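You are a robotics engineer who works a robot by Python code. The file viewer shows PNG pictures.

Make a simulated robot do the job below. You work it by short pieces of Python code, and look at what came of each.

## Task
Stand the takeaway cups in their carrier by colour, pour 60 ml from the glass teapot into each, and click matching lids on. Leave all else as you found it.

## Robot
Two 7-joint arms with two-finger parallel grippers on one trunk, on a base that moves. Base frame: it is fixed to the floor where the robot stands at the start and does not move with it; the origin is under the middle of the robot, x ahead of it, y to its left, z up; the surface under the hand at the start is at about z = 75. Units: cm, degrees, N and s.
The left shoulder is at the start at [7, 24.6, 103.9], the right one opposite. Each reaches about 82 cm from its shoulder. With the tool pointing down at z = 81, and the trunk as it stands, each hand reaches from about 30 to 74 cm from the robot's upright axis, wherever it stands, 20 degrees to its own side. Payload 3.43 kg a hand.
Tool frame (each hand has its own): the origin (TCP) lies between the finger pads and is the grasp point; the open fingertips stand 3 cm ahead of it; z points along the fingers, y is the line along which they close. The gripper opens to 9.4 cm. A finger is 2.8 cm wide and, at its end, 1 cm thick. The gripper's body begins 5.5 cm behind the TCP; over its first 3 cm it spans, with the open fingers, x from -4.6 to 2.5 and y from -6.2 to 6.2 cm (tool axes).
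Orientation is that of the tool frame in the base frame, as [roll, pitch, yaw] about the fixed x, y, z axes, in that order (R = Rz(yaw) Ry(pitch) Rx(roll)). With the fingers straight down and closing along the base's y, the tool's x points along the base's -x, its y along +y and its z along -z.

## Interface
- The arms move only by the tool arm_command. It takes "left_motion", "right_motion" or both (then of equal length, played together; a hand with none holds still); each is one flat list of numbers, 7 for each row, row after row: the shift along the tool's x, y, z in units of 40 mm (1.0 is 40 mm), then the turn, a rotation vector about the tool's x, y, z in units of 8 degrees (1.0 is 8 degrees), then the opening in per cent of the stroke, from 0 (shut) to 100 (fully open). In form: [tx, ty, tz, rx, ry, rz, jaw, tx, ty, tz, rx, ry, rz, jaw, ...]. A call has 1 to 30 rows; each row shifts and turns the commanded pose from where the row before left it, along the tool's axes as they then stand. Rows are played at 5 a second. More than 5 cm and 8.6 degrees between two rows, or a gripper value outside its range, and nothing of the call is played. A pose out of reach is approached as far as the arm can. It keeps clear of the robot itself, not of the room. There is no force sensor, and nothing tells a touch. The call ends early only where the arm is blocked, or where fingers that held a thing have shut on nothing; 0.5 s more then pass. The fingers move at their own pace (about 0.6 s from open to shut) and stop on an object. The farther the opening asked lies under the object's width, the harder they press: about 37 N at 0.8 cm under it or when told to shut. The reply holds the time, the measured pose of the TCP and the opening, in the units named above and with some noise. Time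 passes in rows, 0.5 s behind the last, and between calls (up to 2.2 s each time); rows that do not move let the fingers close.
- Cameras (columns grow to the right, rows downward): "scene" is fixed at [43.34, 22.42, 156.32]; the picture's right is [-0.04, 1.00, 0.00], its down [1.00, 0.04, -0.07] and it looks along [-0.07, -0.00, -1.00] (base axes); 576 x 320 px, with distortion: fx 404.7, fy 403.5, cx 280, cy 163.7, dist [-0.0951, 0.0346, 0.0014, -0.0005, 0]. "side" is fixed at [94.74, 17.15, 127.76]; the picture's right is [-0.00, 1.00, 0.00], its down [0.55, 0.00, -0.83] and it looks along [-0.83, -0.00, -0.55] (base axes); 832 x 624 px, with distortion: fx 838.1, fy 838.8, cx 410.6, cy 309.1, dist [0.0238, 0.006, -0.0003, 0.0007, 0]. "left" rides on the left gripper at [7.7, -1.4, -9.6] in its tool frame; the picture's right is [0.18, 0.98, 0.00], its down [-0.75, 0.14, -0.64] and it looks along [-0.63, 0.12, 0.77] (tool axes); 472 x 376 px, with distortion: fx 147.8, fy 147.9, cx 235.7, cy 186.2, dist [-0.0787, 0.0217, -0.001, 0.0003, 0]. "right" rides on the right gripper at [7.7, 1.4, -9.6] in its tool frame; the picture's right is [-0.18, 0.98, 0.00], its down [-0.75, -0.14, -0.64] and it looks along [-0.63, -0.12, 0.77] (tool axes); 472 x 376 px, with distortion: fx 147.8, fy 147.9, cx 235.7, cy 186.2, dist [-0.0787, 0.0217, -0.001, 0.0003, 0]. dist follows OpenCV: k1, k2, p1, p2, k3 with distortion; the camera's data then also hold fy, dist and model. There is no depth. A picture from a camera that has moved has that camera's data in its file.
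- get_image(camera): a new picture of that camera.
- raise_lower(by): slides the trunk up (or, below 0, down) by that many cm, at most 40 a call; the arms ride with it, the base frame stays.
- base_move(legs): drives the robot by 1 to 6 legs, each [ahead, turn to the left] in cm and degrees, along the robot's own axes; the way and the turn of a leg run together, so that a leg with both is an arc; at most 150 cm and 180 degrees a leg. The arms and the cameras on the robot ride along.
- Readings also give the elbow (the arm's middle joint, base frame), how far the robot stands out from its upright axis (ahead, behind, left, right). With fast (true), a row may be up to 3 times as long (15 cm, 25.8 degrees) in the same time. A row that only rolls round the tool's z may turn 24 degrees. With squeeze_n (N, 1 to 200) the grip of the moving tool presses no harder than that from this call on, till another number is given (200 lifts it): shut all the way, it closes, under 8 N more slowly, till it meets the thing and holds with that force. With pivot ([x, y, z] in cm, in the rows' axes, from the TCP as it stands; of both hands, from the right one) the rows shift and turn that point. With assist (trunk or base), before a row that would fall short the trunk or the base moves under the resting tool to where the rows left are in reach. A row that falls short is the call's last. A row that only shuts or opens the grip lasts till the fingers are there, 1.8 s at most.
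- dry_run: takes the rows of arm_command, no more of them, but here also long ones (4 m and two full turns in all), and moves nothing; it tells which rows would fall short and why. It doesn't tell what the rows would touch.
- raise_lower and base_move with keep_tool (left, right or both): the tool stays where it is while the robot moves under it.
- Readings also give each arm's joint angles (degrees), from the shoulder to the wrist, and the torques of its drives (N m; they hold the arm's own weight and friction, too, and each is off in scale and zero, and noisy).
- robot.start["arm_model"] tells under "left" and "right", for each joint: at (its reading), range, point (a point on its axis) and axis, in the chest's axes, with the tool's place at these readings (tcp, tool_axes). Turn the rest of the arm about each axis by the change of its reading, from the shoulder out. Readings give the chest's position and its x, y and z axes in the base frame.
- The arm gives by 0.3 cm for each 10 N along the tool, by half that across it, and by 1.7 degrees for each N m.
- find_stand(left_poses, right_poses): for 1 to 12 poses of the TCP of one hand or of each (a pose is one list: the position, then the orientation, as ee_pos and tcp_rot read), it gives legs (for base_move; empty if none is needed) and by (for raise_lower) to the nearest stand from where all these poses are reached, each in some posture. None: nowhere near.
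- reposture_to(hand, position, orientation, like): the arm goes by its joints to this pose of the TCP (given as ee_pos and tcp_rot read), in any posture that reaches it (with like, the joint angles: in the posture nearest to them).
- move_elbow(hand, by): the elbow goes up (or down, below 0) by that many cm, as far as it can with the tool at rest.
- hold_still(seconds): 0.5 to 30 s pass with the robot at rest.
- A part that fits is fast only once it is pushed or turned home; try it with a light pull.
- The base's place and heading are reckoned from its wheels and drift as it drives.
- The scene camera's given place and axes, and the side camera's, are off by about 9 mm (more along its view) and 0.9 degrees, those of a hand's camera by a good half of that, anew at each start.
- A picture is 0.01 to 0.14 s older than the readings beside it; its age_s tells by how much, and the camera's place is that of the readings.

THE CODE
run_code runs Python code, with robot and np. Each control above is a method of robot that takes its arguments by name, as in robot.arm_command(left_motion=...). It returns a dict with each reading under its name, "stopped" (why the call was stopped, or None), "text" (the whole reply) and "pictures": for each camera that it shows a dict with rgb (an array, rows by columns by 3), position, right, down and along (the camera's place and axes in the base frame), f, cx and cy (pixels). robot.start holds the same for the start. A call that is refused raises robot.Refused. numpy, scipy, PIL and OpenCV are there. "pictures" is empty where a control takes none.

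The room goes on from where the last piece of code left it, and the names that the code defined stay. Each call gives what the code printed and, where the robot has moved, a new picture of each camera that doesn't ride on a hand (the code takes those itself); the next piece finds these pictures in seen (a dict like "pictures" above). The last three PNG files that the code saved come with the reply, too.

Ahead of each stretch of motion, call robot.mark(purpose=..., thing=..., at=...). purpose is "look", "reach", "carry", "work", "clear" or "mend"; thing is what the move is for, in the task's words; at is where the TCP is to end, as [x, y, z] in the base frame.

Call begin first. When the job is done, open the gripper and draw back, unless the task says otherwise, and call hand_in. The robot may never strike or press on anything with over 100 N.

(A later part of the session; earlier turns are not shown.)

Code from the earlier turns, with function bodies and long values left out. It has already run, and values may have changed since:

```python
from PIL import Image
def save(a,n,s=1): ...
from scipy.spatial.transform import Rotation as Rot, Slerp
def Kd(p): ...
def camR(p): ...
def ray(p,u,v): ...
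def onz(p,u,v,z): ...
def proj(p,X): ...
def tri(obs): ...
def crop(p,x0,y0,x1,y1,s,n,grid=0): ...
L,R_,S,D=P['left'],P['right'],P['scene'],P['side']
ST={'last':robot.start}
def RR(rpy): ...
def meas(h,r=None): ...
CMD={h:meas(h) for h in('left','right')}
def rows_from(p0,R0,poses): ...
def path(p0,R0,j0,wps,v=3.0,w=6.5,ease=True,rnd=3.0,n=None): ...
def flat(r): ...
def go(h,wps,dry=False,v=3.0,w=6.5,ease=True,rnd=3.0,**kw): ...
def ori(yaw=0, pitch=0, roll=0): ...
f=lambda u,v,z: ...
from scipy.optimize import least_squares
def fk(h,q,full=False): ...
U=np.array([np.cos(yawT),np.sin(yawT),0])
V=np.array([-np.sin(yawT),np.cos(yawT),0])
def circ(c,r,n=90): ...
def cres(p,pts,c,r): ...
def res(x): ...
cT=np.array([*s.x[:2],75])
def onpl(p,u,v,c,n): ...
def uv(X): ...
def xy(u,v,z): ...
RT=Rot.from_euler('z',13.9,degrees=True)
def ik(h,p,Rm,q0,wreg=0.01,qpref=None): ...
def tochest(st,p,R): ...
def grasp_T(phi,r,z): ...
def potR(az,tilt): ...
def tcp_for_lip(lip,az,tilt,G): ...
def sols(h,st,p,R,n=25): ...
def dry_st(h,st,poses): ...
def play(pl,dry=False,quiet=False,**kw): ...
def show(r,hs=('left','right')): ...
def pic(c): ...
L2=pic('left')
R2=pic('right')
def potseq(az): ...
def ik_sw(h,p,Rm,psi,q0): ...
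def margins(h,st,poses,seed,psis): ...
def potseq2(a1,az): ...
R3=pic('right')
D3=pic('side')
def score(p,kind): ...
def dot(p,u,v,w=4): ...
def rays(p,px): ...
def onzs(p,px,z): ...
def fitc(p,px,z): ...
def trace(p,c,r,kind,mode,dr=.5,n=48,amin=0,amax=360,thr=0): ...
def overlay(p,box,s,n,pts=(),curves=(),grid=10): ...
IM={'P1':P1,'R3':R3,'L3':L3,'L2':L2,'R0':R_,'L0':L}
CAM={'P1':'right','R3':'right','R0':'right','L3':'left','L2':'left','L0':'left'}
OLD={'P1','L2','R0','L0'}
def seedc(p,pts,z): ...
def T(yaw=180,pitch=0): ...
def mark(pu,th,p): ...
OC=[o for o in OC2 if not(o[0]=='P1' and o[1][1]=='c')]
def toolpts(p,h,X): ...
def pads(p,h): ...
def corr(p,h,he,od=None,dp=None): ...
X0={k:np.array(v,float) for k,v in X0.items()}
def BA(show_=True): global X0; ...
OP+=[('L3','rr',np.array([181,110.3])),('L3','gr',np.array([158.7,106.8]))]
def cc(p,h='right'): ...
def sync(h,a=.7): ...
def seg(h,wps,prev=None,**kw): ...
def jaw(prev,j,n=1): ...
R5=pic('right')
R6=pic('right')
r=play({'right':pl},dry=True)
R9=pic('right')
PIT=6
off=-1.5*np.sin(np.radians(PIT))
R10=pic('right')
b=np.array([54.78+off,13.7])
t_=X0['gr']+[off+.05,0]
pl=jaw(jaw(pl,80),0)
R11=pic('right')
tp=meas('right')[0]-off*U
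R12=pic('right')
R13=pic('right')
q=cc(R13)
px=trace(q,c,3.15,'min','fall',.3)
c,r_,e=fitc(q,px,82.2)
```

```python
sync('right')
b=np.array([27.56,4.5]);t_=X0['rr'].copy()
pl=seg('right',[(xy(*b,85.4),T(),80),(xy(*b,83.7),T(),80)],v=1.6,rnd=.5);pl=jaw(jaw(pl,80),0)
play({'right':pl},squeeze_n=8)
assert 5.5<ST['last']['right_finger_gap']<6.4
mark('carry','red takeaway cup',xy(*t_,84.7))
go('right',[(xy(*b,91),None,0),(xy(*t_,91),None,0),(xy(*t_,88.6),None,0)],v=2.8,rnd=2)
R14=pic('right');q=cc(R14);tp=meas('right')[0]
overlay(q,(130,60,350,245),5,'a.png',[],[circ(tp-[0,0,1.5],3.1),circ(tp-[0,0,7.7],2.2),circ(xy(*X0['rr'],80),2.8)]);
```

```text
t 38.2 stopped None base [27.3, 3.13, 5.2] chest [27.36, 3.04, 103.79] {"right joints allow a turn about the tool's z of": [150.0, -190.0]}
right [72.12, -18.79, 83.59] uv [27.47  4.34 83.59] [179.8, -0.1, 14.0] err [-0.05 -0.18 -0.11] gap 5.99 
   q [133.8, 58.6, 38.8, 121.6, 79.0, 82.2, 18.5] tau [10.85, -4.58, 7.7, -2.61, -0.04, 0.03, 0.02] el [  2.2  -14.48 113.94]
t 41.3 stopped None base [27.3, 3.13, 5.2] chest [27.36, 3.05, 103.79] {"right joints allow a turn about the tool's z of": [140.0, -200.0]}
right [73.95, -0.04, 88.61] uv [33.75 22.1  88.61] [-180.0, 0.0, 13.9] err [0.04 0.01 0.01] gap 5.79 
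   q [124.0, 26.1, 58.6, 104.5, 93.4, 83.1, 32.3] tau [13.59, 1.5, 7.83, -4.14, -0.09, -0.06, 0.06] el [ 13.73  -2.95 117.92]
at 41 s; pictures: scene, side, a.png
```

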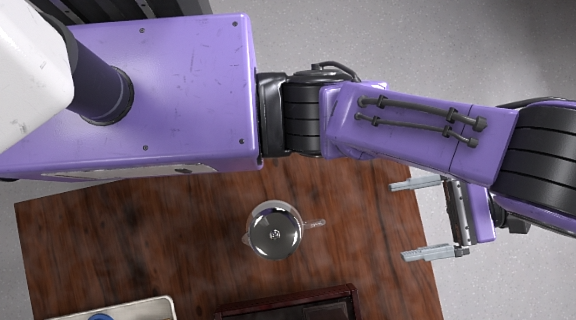

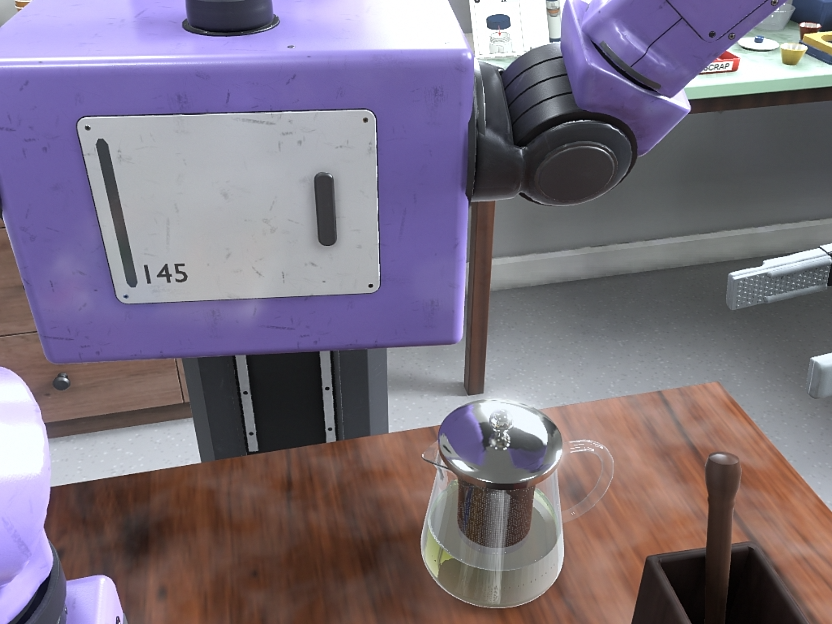

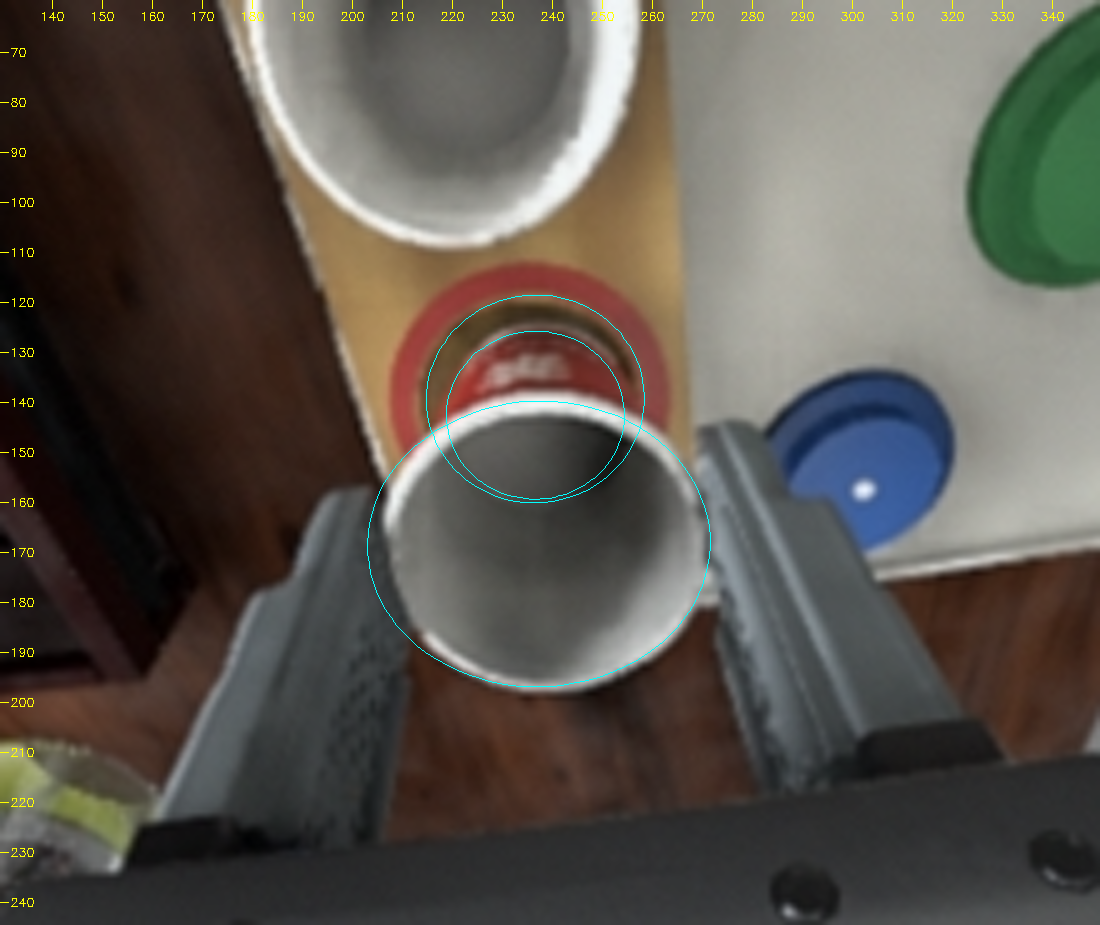

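```python
t_=t_+[-.12,0]
go('right',[(xy(*t_,84.6),None,0)],v=1.5)
mark('clear','red takeaway cup',xy(*t_,88.5))
play({'right':seg('right',[(xy(*t_,88.5),None,80)],[(*CMD['right'],80)],v=2.5)});R15=pic('right');L15=pic('left')
for n,p in[('R5',R5),('R6',R6),('R9',R9),('R10',R10),('R11',R11),('R12',R12),('R13',R13),('R14',R14),('R15',R15)]: IM[n]=p;CAM[n]='right'
for im,nm in[('R5','rl'),('R6','gl'),('R11','gl'),('R12','gl'),('R13','gl'),('R13','bl'),('R14','bl'),('R6','rl'),('R9','rl'),('R11','rl'),('R12','rl'),('R14','gl'),('R15','gl')]:
    pr=proj(cc(IM[im]),xy(*X0[nm],X0['zl'][0]))[0];d=dot(IM[im],*pr,w=7 if im not in('R6','R14') else 4);OP.append((im,nm,d));print(im,nm,d-pr)
X0.update(bk=np.array([49.7,22.07]),gk=np.array([41.5,22.2]),rk=np.array([33.6,22.1]),zk=np.array([83.2,3.17]))
for im,nm in[('R9','bk'),('R12','bk'),('R12','gk'),('R11','bk'),('R14','gk'),('R15','gk'),('R15','rk'),('R10','gc')]:
    px=trace(cc(IM[im]),xy(*X0[nm],X0['z'+nm[1]][0]),3.15,'min','fall',.4);OC.append((im,nm,px))
for im,nm,k in[('R9','gr','green'),('R12','rr','red')]:
    OC.append((im,nm,trace(cc(IM[im]),xy(*X0[nm],80),3.27,k,'ridge',.7,amin=75,amax=285,n=28)))
OC.append(('R5','br',trace(cc(R5),xy(*X0['br'],80),3.27,'blue','ridge',.7)))
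BA()
save(R15['rgb'],'r.png',2.5);crop(R12,170,5,275,190,6,'a.png',10);
```

```text
t 43.1 stopped None base [27.29, 3.13, 5.2] chest [27.33, 3.04, 103.79] {"right joints allow a turn about the tool's z of": [140.0, -200.0]}
right [73.92, -0.12, 84.55] uv [33.7  22.03 84.55] [180.0, 0.1, 13.8] err [ 0.13 -0.04 -0.05] gap 5.66 
   q [119.8, 25.2, 56.9, 104.9, 90.9, 78.4, 35.8] tau [13.05, 0.19, 7.46, -3.81, -0.04, -0.04, -0.01] el [ 14.9   -2.62 115.91]
t 45.0 stopped None base [27.3, 3.13, 5.2] chest [27.37, 3.04, 103.79] {"right joints allow a turn about the tool's z of": [140.0, -200.0]}
right [73.89, -0.24, 88.61] uv [33.64 21.92 88.61] [180.0, 0.1, 13.8] err [ 0.1  -0.16  0.11] gap 7.55 
   q [123.8, 26.4, 58.7, 104.8, 93.0, 83.2, 32.4] tau [14.21, 1.19, 8.03, -4.56, 0.08, 0.12, -0.02] el [ 13.98  -3.13 117.5 ]
R5 rl [-0.61 -0.02]
R6 gl [ 0.08 -0.07]
R11 gl [0.69 0.13]
R12 gl [-0.69  1.27]
R13 gl [2.22 4.9 ]
R13 bl [1.69 1.73]
R14 bl [-0.72  0.47]
R6 rl [-0.45 -0.15]
R9 rl [ 0.01 -0.52]
R11 rl [ 0.43 -0.74]
R12 rl [-2.22  1.91]
R14 gl [-0.6   1.13]
R15 gl [-1.17 -0.13]
L0 bl [ 1.33 -0.04]
R9 bk 0.38033106722413673
he_right [-0.15 -0.07 -0.   -0.28 -0.2   0.58] +- [0.12 0.07 0.18 0.14 0.11 0.16]
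he_left [-0.05  0.12  0.24 -0.34  0.72 -0.52] +- [0.12 0.09 0.21 0.22 0.26 0.21]
od [ 0.54 -0.45 -0.59] +- [0.3  0.25 0.24]
gapo [0.23] +- [0.07]
zr [79.84  3.3 ] +- [0.19 0.01]
zc [82.09  3.2 ] +- [0.21 0.02]
zl [77.53] +- [0.2]
br [49.7  22.12] +- [0.12 0.07]
gr [41.67 22.17] +- [0.12 0.07]
rr [33.61 22.24] +- [0.13 0.07]
bc [45.78 13.58] +- [0.12 0.06]
gc [54.73 13.65] +- [0.11 0.07]
rc [28.  5.] +- [50. 50.]
bl [27.97 12.45] +- [0.14 0.08]
gl [36.28  6.35] +- [0.13 0.07]
rl [48.19  5.29] +- [0.12 0.08]
bk [49.61 22.1 ] +- [0.12 0.07]
gk [41.56 22.16] +- [0.12 0.06]
rk [33.55 22.23] +- [0.13 0.07]
zk [83.05  3.2 ] +- [0.2  0.01]
at 45 s; pictures: scene, side, r.png, a.png
```

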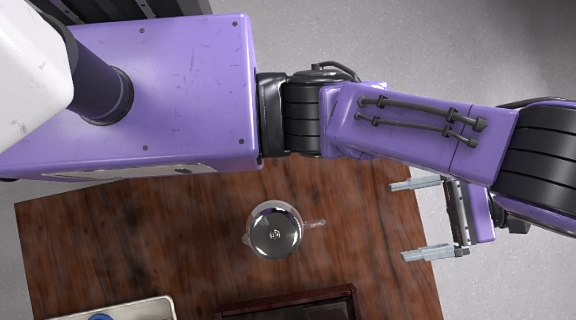

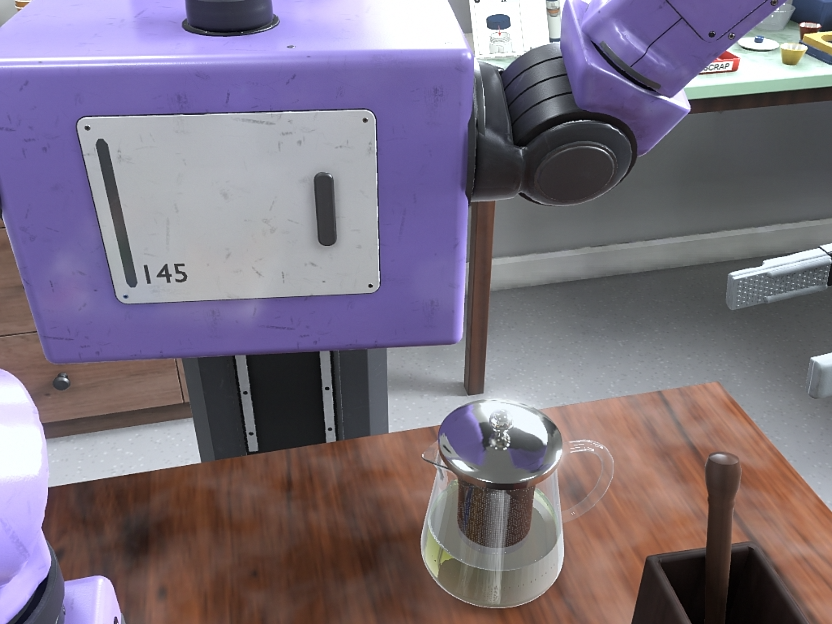

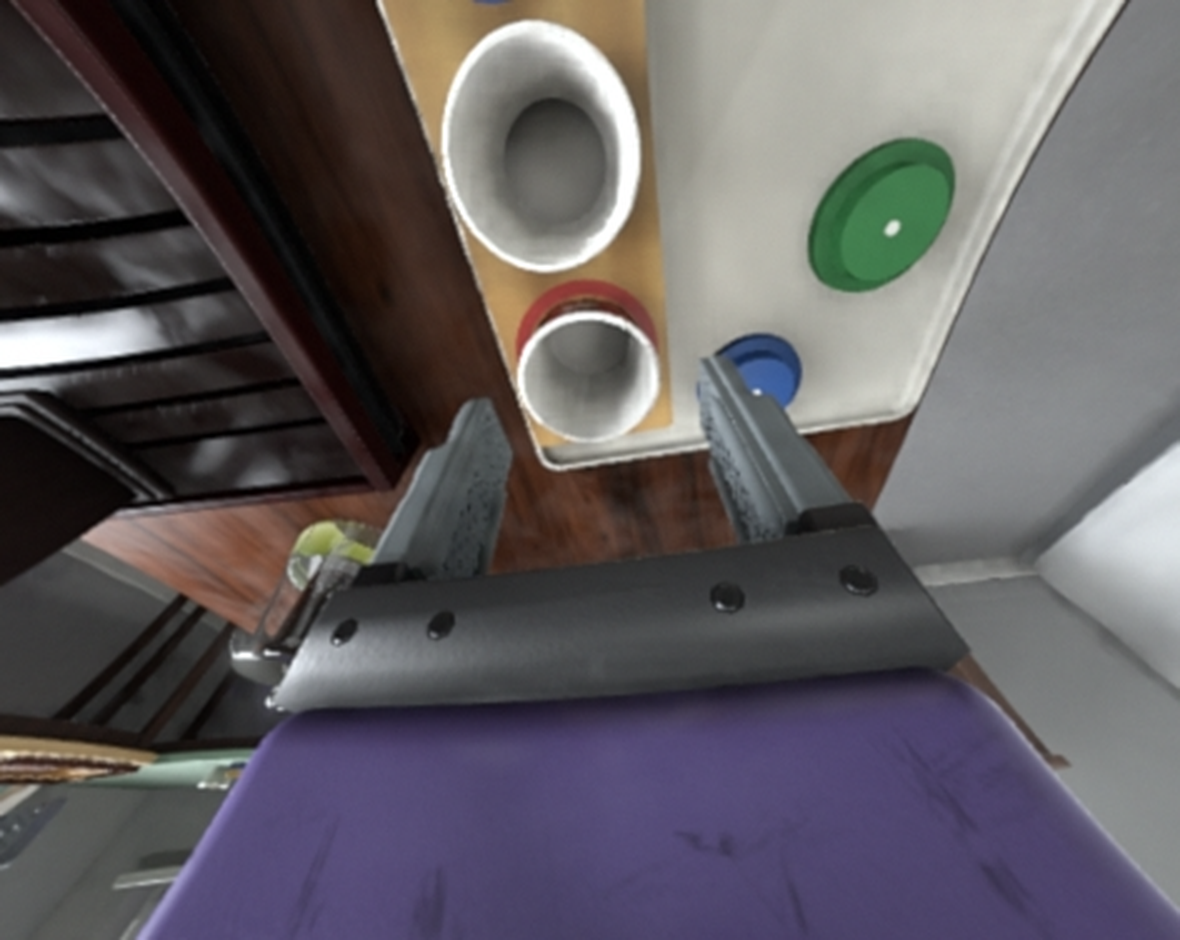

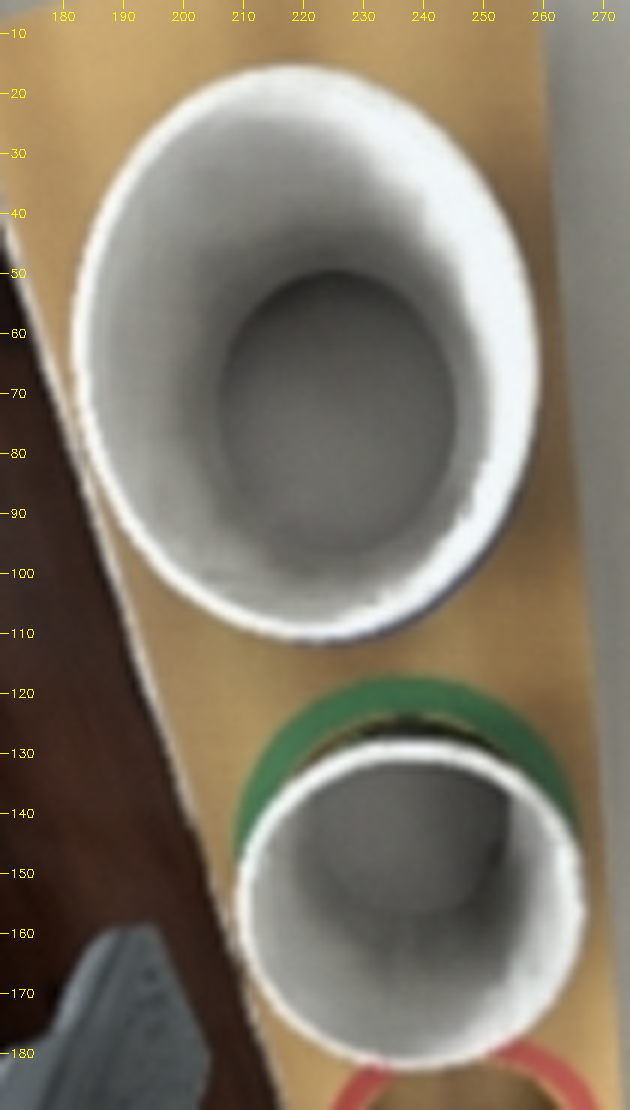

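```python
ZK=X0['zk'][0]
def rimfit(q,nm,z=None):
    z=z or X0['z'+nm[1]][0];px=trace(q,xy(*X0[nm],z),3.18,'min','fall',.4);return fitc(q,px,z)
obs=[];tiles=[]
for im,nm,a0,a1 in[('R12','bk',-110,110),('R15','gk',-110,110),('R11','bk',-110,110),('R12','gk',130,260),('R15','rk',130,260),('R9','bk',130,260),('R4','bc',130,260),('R10','gc',130,260),('R4','gc',-110,110)]:
    q=cc(IM[im]);c,r_,e=rimfit(q,nm)
    px=trace(q,c-[0,0,5.9],2.25,'lum','edge',.4,amin=a0,amax=a1,n=20);obs.append((q,c,px))
    pi=trace(q,c,2.8,'lum','rise',.3,amin=-70 if a0>0 else 110,amax=70 if a0>0 else 200,n=20)
    print(im,nm,round(r_,2),'inner',np.median(np.linalg.norm(onzs(q,pi,c[2])-c,axis=1)).round(2),[np.median(np.linalg.norm((onzs(q,px,c[2]-d)-c)[:,:2],axis=1)).round(2) for d in(5,5.5,6,6.5)])
    m=proj(q,c-[0,0,3])[0].astype(int);y0=max(m[1]-42,0);tiles.append(overlay(q,(m[0]-42,y0,m[0]+42,y0+84),4,None,[px,pi],grid=0))
s=least_squares(lambda x:np.concatenate([np.linalg.norm((onzs(q,px,c[2]-x[0])-c)[:,:2],axis=1)-x[1] for q,c,px in obs]),[5.9,2.25],loss='soft_l1',f_scale=.03);print('floor depth, r',s.x)
Image.fromarray(np.vstack([np.hstack(tiles[i:i+3]) for i in(0,3,6)])).save('a.png')
crop(L15,195,115,270,200,13,'b.png',5);crop(L2,60,100,160,190,11,'c.png',5);
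```

```text
R12 bk 3.2 inner 2.95 [np.float64(2.19), np.float64(2.28), np.float64(2.36), np.float64(2.44)]
R15 gk 3.18 inner 2.93 [np.float64(2.24), np.float64(2.29), np.float64(2.33), np.float64(2.39)]
R11 bk 3.21 inner 2.96 [np.float64(2.21), np.float64(2.31), np.float64(2.37), np.float64(2.45)]
R12 gk 3.21 inner 2.91 [np.float64(1.98), np.float64(2.15), np.float64(2.35), np.float64(2.54)]
R15 rk 3.19 inner 2.87 [np.float64(1.96), np.float64(2.18), np.float64(2.39), np.float64(2.59)]
R9 bk 3.22 inner 2.88 [np.float64(1.97), np.float64(2.17), np.float64(2.4), np.float64(2.61)]
R4 bc 3.2 inner 2.88 [np.float64(1.97), np.float64(2.19), np.float64(2.41), np.float64(2.61)]
R10 gc 3.19 inner 2.9 [np.float64(1.93), np.float64(2.14), np.float64(2.33), np.float64(2.54)]
R4 gc 3.2 inner 2.94 [np.float64(2.27), np.float64(2.33), np.float64(2.38), np.float64(2.44)]
floor depth, r [5.98 2.37]
at 45 s; pictures: a.png, b.png, c.png
```

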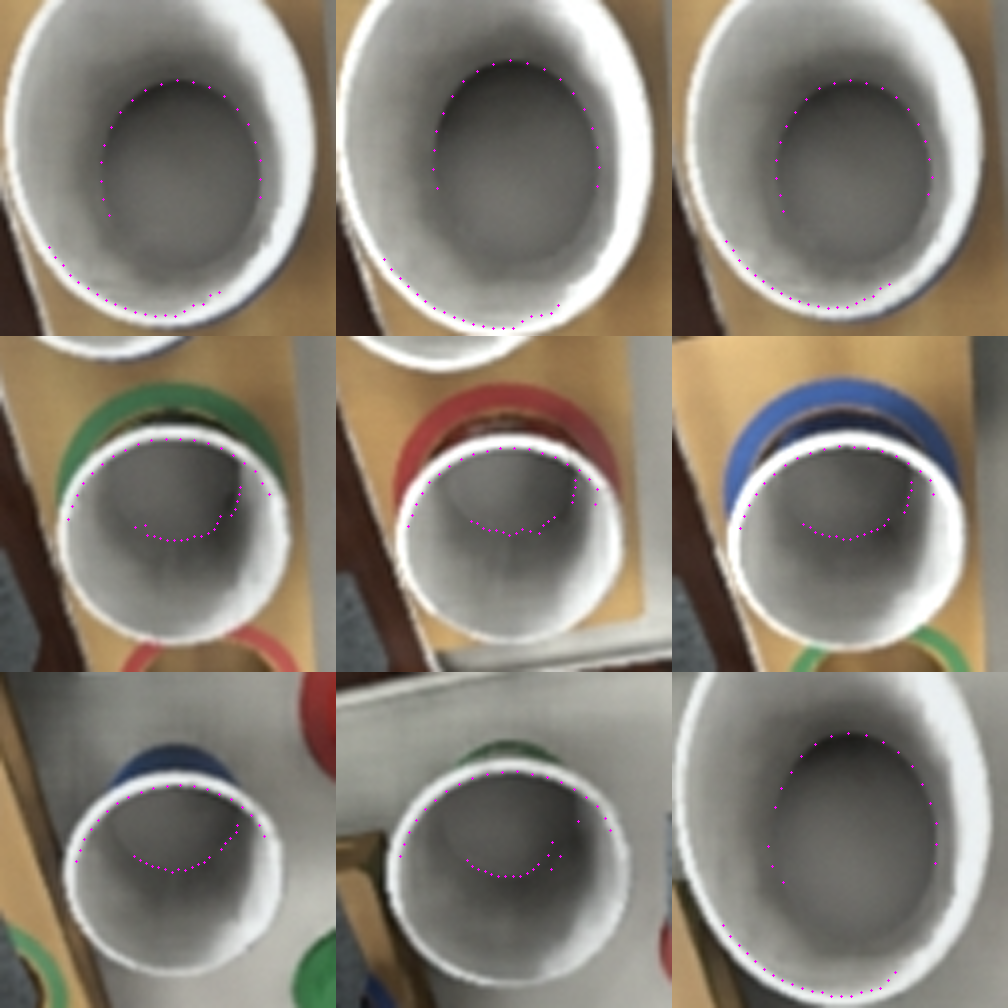

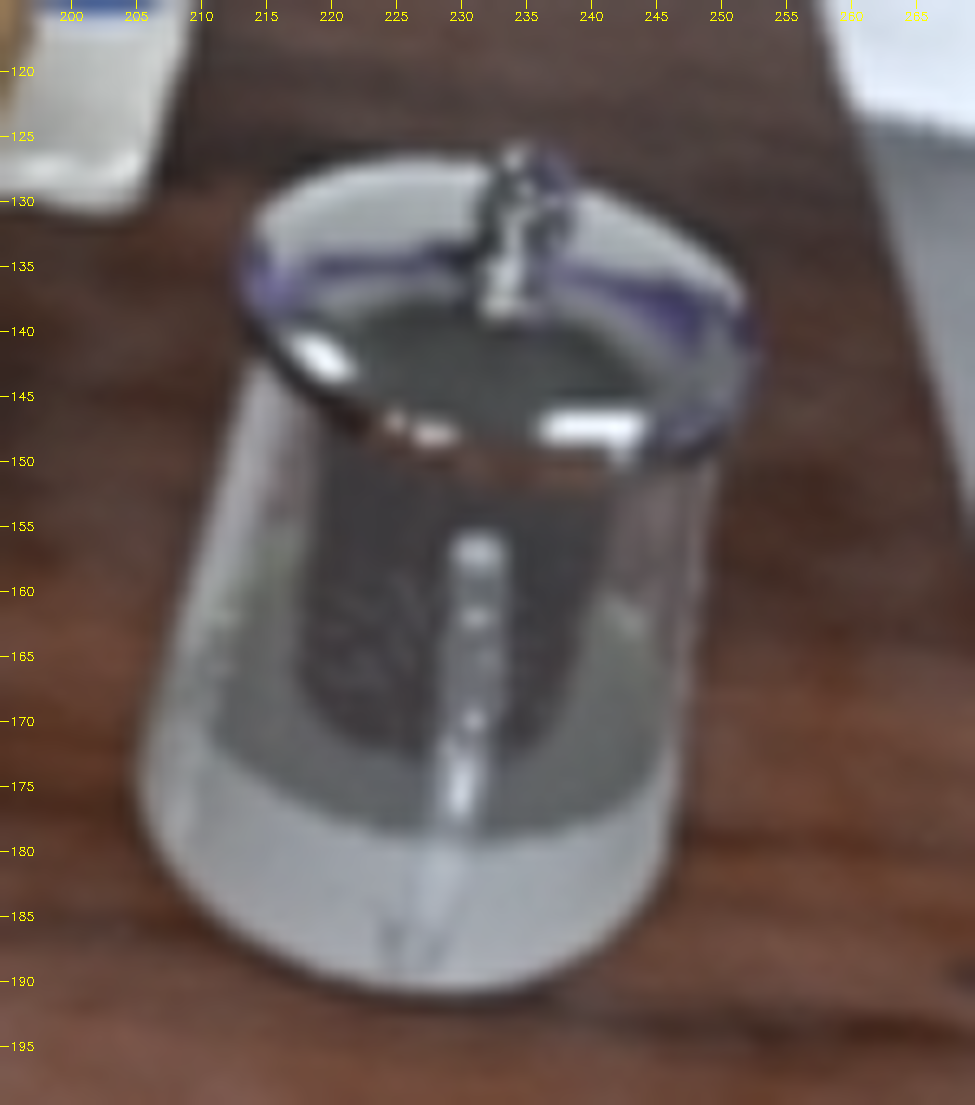

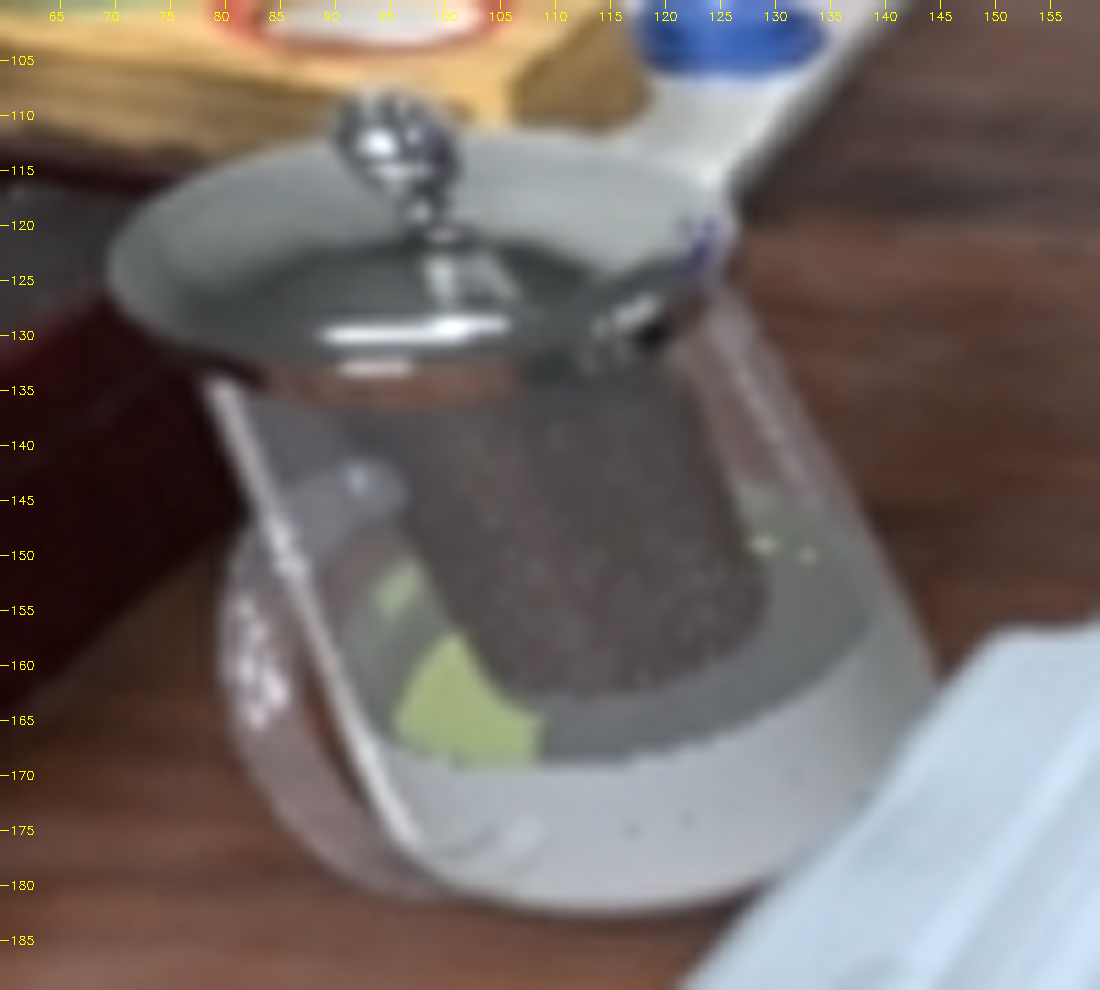

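```python
ql=cc(L15,'left');g13=lambda L_:[(195+(x+.5)/13-.5,115+(y+.5)/13-.5) for x,y in L_]
botL=g13([(150,850),(220,925),(320,975),(430,995),(540,975),(630,920),(668,850)])
liqL=g13([(205,735),(300,800),(400,832),(500,838),(600,812),(655,770)])
lidL=g13([(240,275),(280,195),(400,158),(620,195),(720,260),(765,345),(690,425),(560,450),(400,425),(290,360)])
for nm,px,zs in[('bot',botL,(75.3,75.6,76)),('liq',liqL,(78.6,78.9,79.3)),('lid',lidL,(86.7,87.07,87.5))]:
    for z in zs: c,r_,e=fitc(ql,px,z);print(nm,uv(c),round(r_,2),round(e,3))
def res(x):
    c=xy(x[0],x[1],x[2]);s=x[3]
    return np.r_[cres(ql,botL,c+[0,0,.6*s],5.5*s),cres(ql,liqL,c+[0,0,3.91*s],4.87*s),cres(ql,lidL,c+[0,0,12.07*s],4.39*s),(s-1)*20]
s=least_squares(res,[16.5,50,75,1]);print(s.x,np.abs(s.fun).max())
q2=corr(L2,'left',X0['he_left'],X0['od']);qr=cc(R15);qr2=corr(R2,'right',X0['he_right'],X0['od'])
X,e=tri([(ql,235,130),(q2,95.5,112.7),(qr2,68/2.5,481/2.5)]);print('knob',uv(X),e)
print('knob side',onpl(D,500,419.5,cT,U)-cT)
X,e=tri([(ql,328/2.5,165/2.5),(cc(R3),28/2.5,697/2.5)]);print('stick',uv(X),e)
for px in g13([(478,550),(474,615),(472,720),(458,805),(410,945)]):
    print('handle',[uv(onpl(ql,*px,xy(0,s.x[1]+d,0),V)) for d in(5.3,7.5,9)])
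print('tea tray corner',tri([(qr,388/2.5,488/2.5),(ql,470/2.5,318/2.5)]),uv(tri([(qr,388/2.5,488/2.5),(ql,470/2.5,318/2.5)])[0]))
# held volume against tilt
gx,gy,gz=np.meshgrid(np.arange(-5.5,5.5,.1)+.05,np.arange(0,5.5,.1)+.05,np.arange(.3,11.8,.1)+.05,indexing='ij')
rin=np.interp(gz,[.3,.7,1.3,3.9,11,12],[4.6,5.1,5.25,4.87,3.88,3.88]);m=gx**2+gy**2<rin**2;GX,GZ=gx[m],gz[m]
def vheld(t,lip): a=np.radians(t);return 2e-3*np.sum(GZ*np.cos(a)-GX*np.sin(a)<lip[1]*np.cos(a)-lip[0]*np.sin(a))
print('V0',2e-3*np.sum(GZ<3.91))
for lip in[(5.75,11.66),(4.1,9.3),(3.9,11.7)]: print(lip,[(t,round(vheld(t,lip))) for t in range(54,96,4)])
```

```text
bot [15.4  49.29 75.3 ] 5.88 0.037
bot [15.43 49.61 75.6 ] 5.82 0.037
bot [15.49 50.03 76.  ] 5.74 0.036
liq [15.39 48.71 78.6 ] 5.43 0.012
liq [15.44 49.08 78.9 ] 5.37 0.011
liq [15.49 49.57 79.3 ] 5.28 0.011
lid [15.22 48.41 86.7 ] 4.85 0.105
lid [15.3  49.09 87.07] 4.75 0.103
lid [15.4  49.88 87.5 ] 4.62 0.101
[15.54 50.76 75.96  1.  ] 0.3726567295476899
knob [15.86 49.87 89.22] [0.49, 0.27, 0.39]
knob side [ 0.01 -0.04 13.85]
stick [31.59 55.38 98.51] [0.35, 0.35]
handle [array([15.79, 56.06, 86.6 ]), array([16.09, 58.26, 88.2 ]), array([16.3 , 59.76, 89.29])]
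handle [array([15.64, 56.06, 85.37]), array([15.96, 58.26, 87.09]), array([16.17, 59.76, 88.26])]
handle [array([15.31, 56.06, 83.24]), array([15.65, 58.26, 85.16]), array([15.89, 59.76, 86.46])]
handle [array([15.22, 56.06, 81.31]), array([15.57, 58.26, 83.4 ]), array([15.81, 59.76, 84.83])]
handle [array([15.51, 56.06, 77.65]), array([15.83, 58.26, 80.08]), array([16.06, 59.76, 81.75])]
tea tray corner (array([64.9 , 12.52, 81.06]), [0.03, 0.03]) [27.98 36.47 81.06]
V0 289.34000000000003
(5.75, 11.66) [(54, 269), (58, 213), (62, 163), (66, 119), (70, 82), (74, 50), (78, 25), (82, 8), (86, 0), (90, 0), (94, 0)]
(4.1, 9.3) [(54, 264), (58, 226), (62, 191), (66, 159), (70, 129), (74, 102), (78, 78), (82, 56), (86, 37), (90, 20), (94, 7)]
(3.9, 11.7) [(54, 422), (58, 366), (62, 312), (66, 260), (70, 212), (74, 168), (78, 127), (82, 90), (86, 57), (90, 29), (94, 8)]
at 45 s; pictures: none, as the robot has not moved
```

```python
def tw(p,R): return xy(*p),RT*R
def fromaxes(tx,tz):
    tz=np.array(tz,float);tz/=np.linalg.norm(tz);tx=np.array(tx,float);tx-=tz*(tx@tz);tx/=np.linalg.norm(tx)
    return Rot.from_matrix(np.stack([tx,np.cross(tz,tx),tz],1))
e_=np.radians(45);RW=fromaxes([0,1,1],[0,np.cos(e_),-np.sin(e_)]);pW=np.array([41.5,10,97])-RW.apply([7.7,1.4,-9.6]);print(pW)
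G=grasp_T(85,7.9,9.3)
pL=np.array([15.7,64.5,85.5]);RL=potR(-90,0)*G[1]
mid=Slerp([0,1],Rot.concatenate([CMD['right'][1],RT*RW]))(.4)
sync('left',1);sync('right')
pl={'right':path(*CMD['right'],80,[(xy(36.5,15,90.5),mid,80),(*tw(pW,RW),70)],n=17),'left':path(*CMD['left'],100,[(*tw(pL,RL),55)],n=17)}
mark('reach','glass teapot',xy(15.7,57.9,84.3))
play(pl)
R16=pic('right');L16=pic('left');D16=pic('side');S16=pic('scene')
save(R16['rgb'],'r.png',2.5);crop(L16,180,60,290,190,8,'b.png',5);
```

```text
[40.1  11.34 84.77]
t 48.9 stopped None base [27.29, 3.13, 5.2] chest [27.41, 3.17, 103.98] {"left joints allow a turn about the tool's z of": [210.0, -140.0], "right joints allow a turn about the tool's z of": [290.0, -70.0]}
right [82.88, -8.82, 84.67] uv [40.31 11.43 84.67] [179.6, -45.1, 104.1] err [ 0.18  0.14 -0.1 ] gap 6.66 
   q [95.7, 51.5, 72.5, 85.6, 119.7, 75.2, -103.2] tau [14.6, -0.06, 9.49, -1.27, 0.64, 0.17, -0.04] el [  8.97 -12.97 105.25]
left [46.31, 36.88, 85.56] uv [15.79 64.58 85.56] [179.6, -84.9, -75.8] err [0.06 0.1  0.06] gap 5.2 
   q [139.6, 34.9, -50.5, 127.7, 80.6, -116.7, 30.8] tau [6.86, -7.24, -0.97, -0.04, -0.02, -0.61, -0.02] el [ 18.48  75.37 119.84]
at 49 s; pictures: scene, side, r.png, b.png
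```

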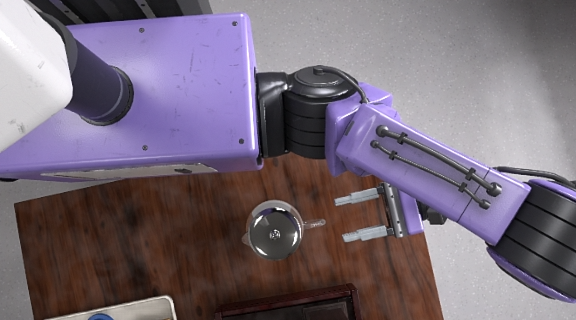

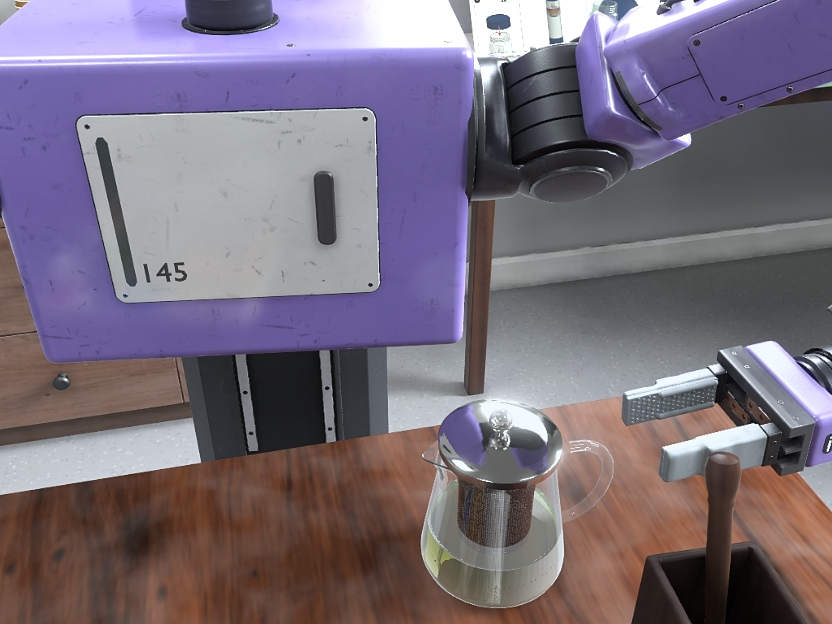

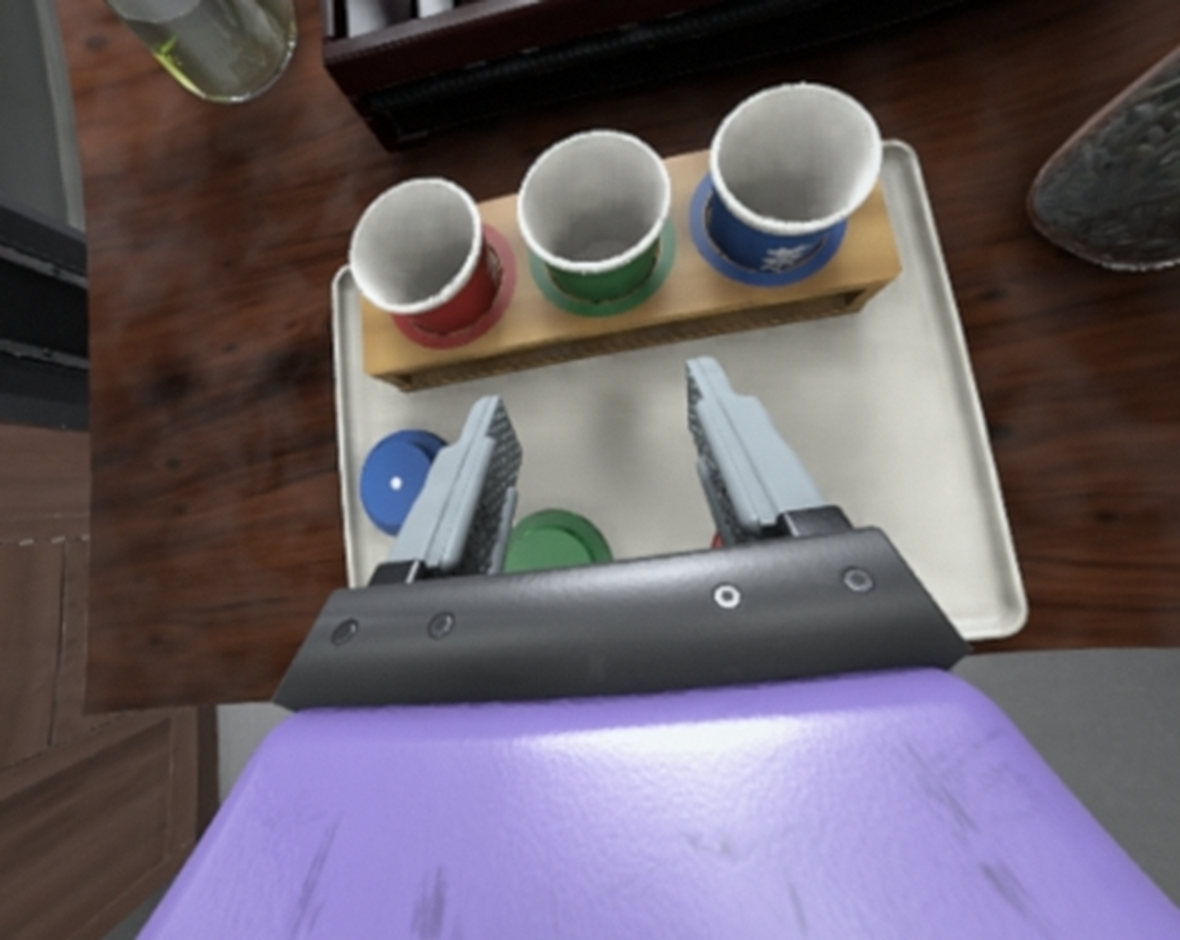

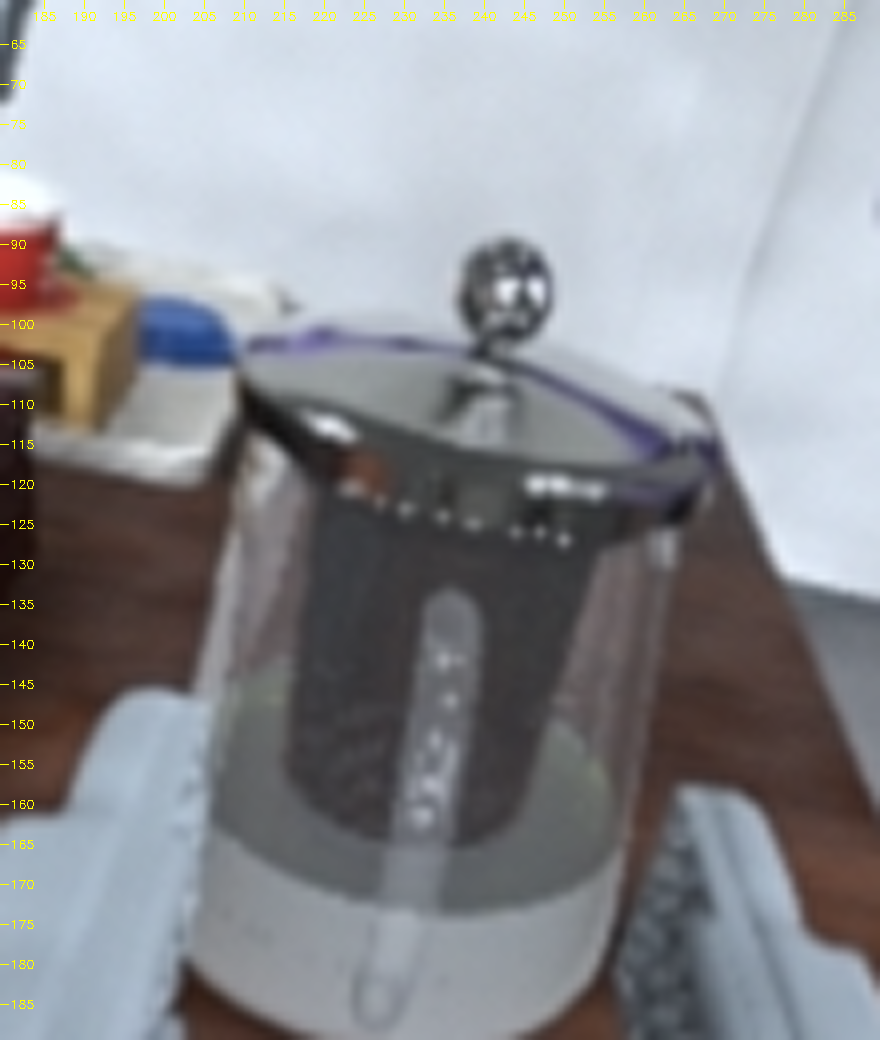

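```python
IM['R16']=R16;CAM['R16']='right';IM['L16']=L16;CAM['L16']='left';IM['L15']=L15;CAM['L15']='left';IM['R2']=R2;CAM['R2']='right';OLD.add('R2')
q=cc(R16)
for nm in('rk','gk','bk'):
    px=trace(q,xy(*X0[nm],ZK),3.2,'min','fall',.5);print(nm,uv(fitc(q,px,ZK)[0]),fitc(q,px,ZK)[1:]);OC.append(('R16',nm,px))
OP.append(('R16','bl',dot(R16,158,193)))
X0['kn']=np.array([15.8,49.9,89.2])
OP+=[('L16','kn',np.array([180+506/8-.5,60+291/8-.5])),('L15','kn',np.array([235,130.])),('L2','kn',np.array([95.5,112.7]))]
BA()
overlay(D16,(540,340,800,530),5,'a.png',[],pads(D16,'left'),20);overlay(S16,(235,170,415,270),7,'b.png',[],pads(S16,'left'));overlay(D3,(700,230,832,420),5,'c.png',[],pads(D3,'left'),20)
def potseq3(a1,az,G):
    s=[([15.7,44,86.9],-90,0),([16,42,90],-90,0),([20,27,92],(a1-90)/2,0),([27,21,96],a1,12),([31,22,94],a1,30),([36,23,91],a1,40),([48,23,89],az,43),([49.3,23,84.6],az,55),([49.3,23,84.4],az,74),([49.3,23,85],az,55),([41.3,23,85],az,55),([41.3,23,84.4],az,80),([33.3,23,85],az,62),([33.3,23,84.4],az,86),([33.3,23,87],az,60),([32,22,91],a1,44),([31,22,94],a1,30),([27,21,96],a1,12),([20,27,92],(a1-90)/2,0),([15.7,44,90],-90,0),([15.7,44,86.9],-90,0)]
    return [tcp_for_lip(l,a,t,G) for l,a,t in s]
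def dry_dz(h,dz,poses):
    out=[(xy(*p)-[0,0,dz],RT*R,50) for p,R in poses]
    return robot.dry_run(**{h+'_motion':flat(rows_from(*CMD[h],out))})['text']
for dz in(0,8,14,18):
  for a1 in(-70,-78,-86,-95):
    print(dz,a1,dry_dz('left',dz,potseq3(a1,-75,G))[:150])
```

```text
rk [33.63 22.31 83.05] (np.float64(3.249948641774805), 0.02469009278924239)
gk [41.7  22.31 83.05] (np.float64(3.257244342825393), 0.027062687871897806)
bk [49.85 22.26 83.05] (np.float64(3.292585684039968), 0.033243997440052464)
L0 bl [ 1.23 -0.12]
R9 bk 0.3849135705871476
he_right [-0.13 -0.03  0.12 -0.12 -0.38  0.66] +- [0.08 0.06 0.13 0.12 0.1  0.14]
he_left [-0.06  0.08  0.29 -0.4   0.66 -0.69] +- [0.11 0.08 0.18 0.21 0.23 0.19]
od [ 0.29 -0.4  -0.54] +- [0.18 0.22 0.22]
gapo [0.21] +- [0.06]
zr [79.7   3.31] +- [0.14 0.01]
zc [81.96  3.2 ] +- [0.16 0.02]
zl [77.41] +- [0.14]
br [49.67 22.15] +- [0.08 0.06]
gr [41.62 22.22] +- [0.08 0.06]
rr [33.53 22.29] +- [0.08 0.06]
bc [45.74 13.59] +- [0.08 0.06]
gc [54.71 13.66] +- [0.08 0.06]
rc [28.  5.] +- [50. 50.]
bl [27.88 12.5 ] +- [0.09 0.07]
gl [36.22  6.38] +- [0.08 0.07]
rl [48.14  5.32] +- [0.08 0.07]
bk [49.6 22.1] +- [0.08 0.06]
gk [41.54 22.18] +- [0.07 0.06]
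rk [33.5  22.24] +- [0.08 0.06]
zk [82.89  3.21] +- [0.14 0.01]
kn [15.34 50.52 89.48] +- [0.11 0.38 0.2 ]
0 -70 left hand would fall short: row 3, 4, 5, 6, 7, 9, 17, 18, 19, 20, 21 (row 3: joint 4 at its end (1 is at the shoulder); short by 13.8 cm and 9.0 degre
0 -78 left hand would fall short: row 3, 4, 5, 6, 7, 9, 18, 19, 20, 21 (row 3: joint 4 at its end (1 is at the shoulder); short by 13.5 cm and 6.0 degrees; 
0 -86 left hand would fall short: row 3, 4, 5, 6, 9, 19, 20, 21 (row 3: joint 4 at its end (1 is at the shoulder); short by 13.1 cm and 1.0 degrees; another
0 -95 left hand would fall short: row 3, 4, 9, 20 (row 3: joint 4 at its end (1 is at the shoulder); short by 12.0 cm and 1.0 degrees; another posture of th
8 -70 left hand would fall short: row 4, 5, 6, 7, 9, 14, 17, 18, 19, 20, 21 (row 4: joint 4 at its end (1 is at the shoulder); short by 10.5 cm and 15.0 deg
8 -78 left hand would fall short: row 4, 5, 6, 9, 14, 18, 19, 20, 21 (row 4: joint 4 at its end (1 is at the shoulder); short by 8.2 cm and 10.0 degrees; an
8 -86 left hand would fall short: row 9, 14 (row 9: the arm would meet the robot's body; short by 2.2 cm and 9.0 degrees; another posture of the arm reaches
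8 -95 left hand would fall short: row 9, 14 (row 9: the arm would meet the robot's body; short by 1.9 cm and 8.0 degrees; another posture of the arm reaches
14 -70 left hand would fall short: row 4, 5, 6, 18, 19, 20 (row 4: joint 4 at its end (1 is at the shoulder); short by 3.0 cm and 4.0 degrees; another postur
14 -78 every row is in reach
14 -86 left hand would fall short: row 9, 14 (row 9: the arm would meet the robot's body; short by 3.4 cm and 15.0 degrees; another posture of the arm reache
14 -95 left hand would fall short: row 9, 14 (row 9: the arm would meet the robot's body; short by 2.3 cm and 9.0 degrees; another posture of the arm reaches
18 -70 every row is in reach
18 -78 every row is in reach
18 -86 left hand would fall short: row 9, 14 (row 9: the arm would meet the robot's body; short by 3.4 cm and 15.0 degrees; another posture of the arm reache
18 -95 left hand would fall short: row 9, 14 (row 9: the arm would meet the robot's body; short by 2.1 cm and 9.0 degrees; another posture of the arm reaches
at 49 s; pictures: scene, side, a.png, b.png, c.png
```

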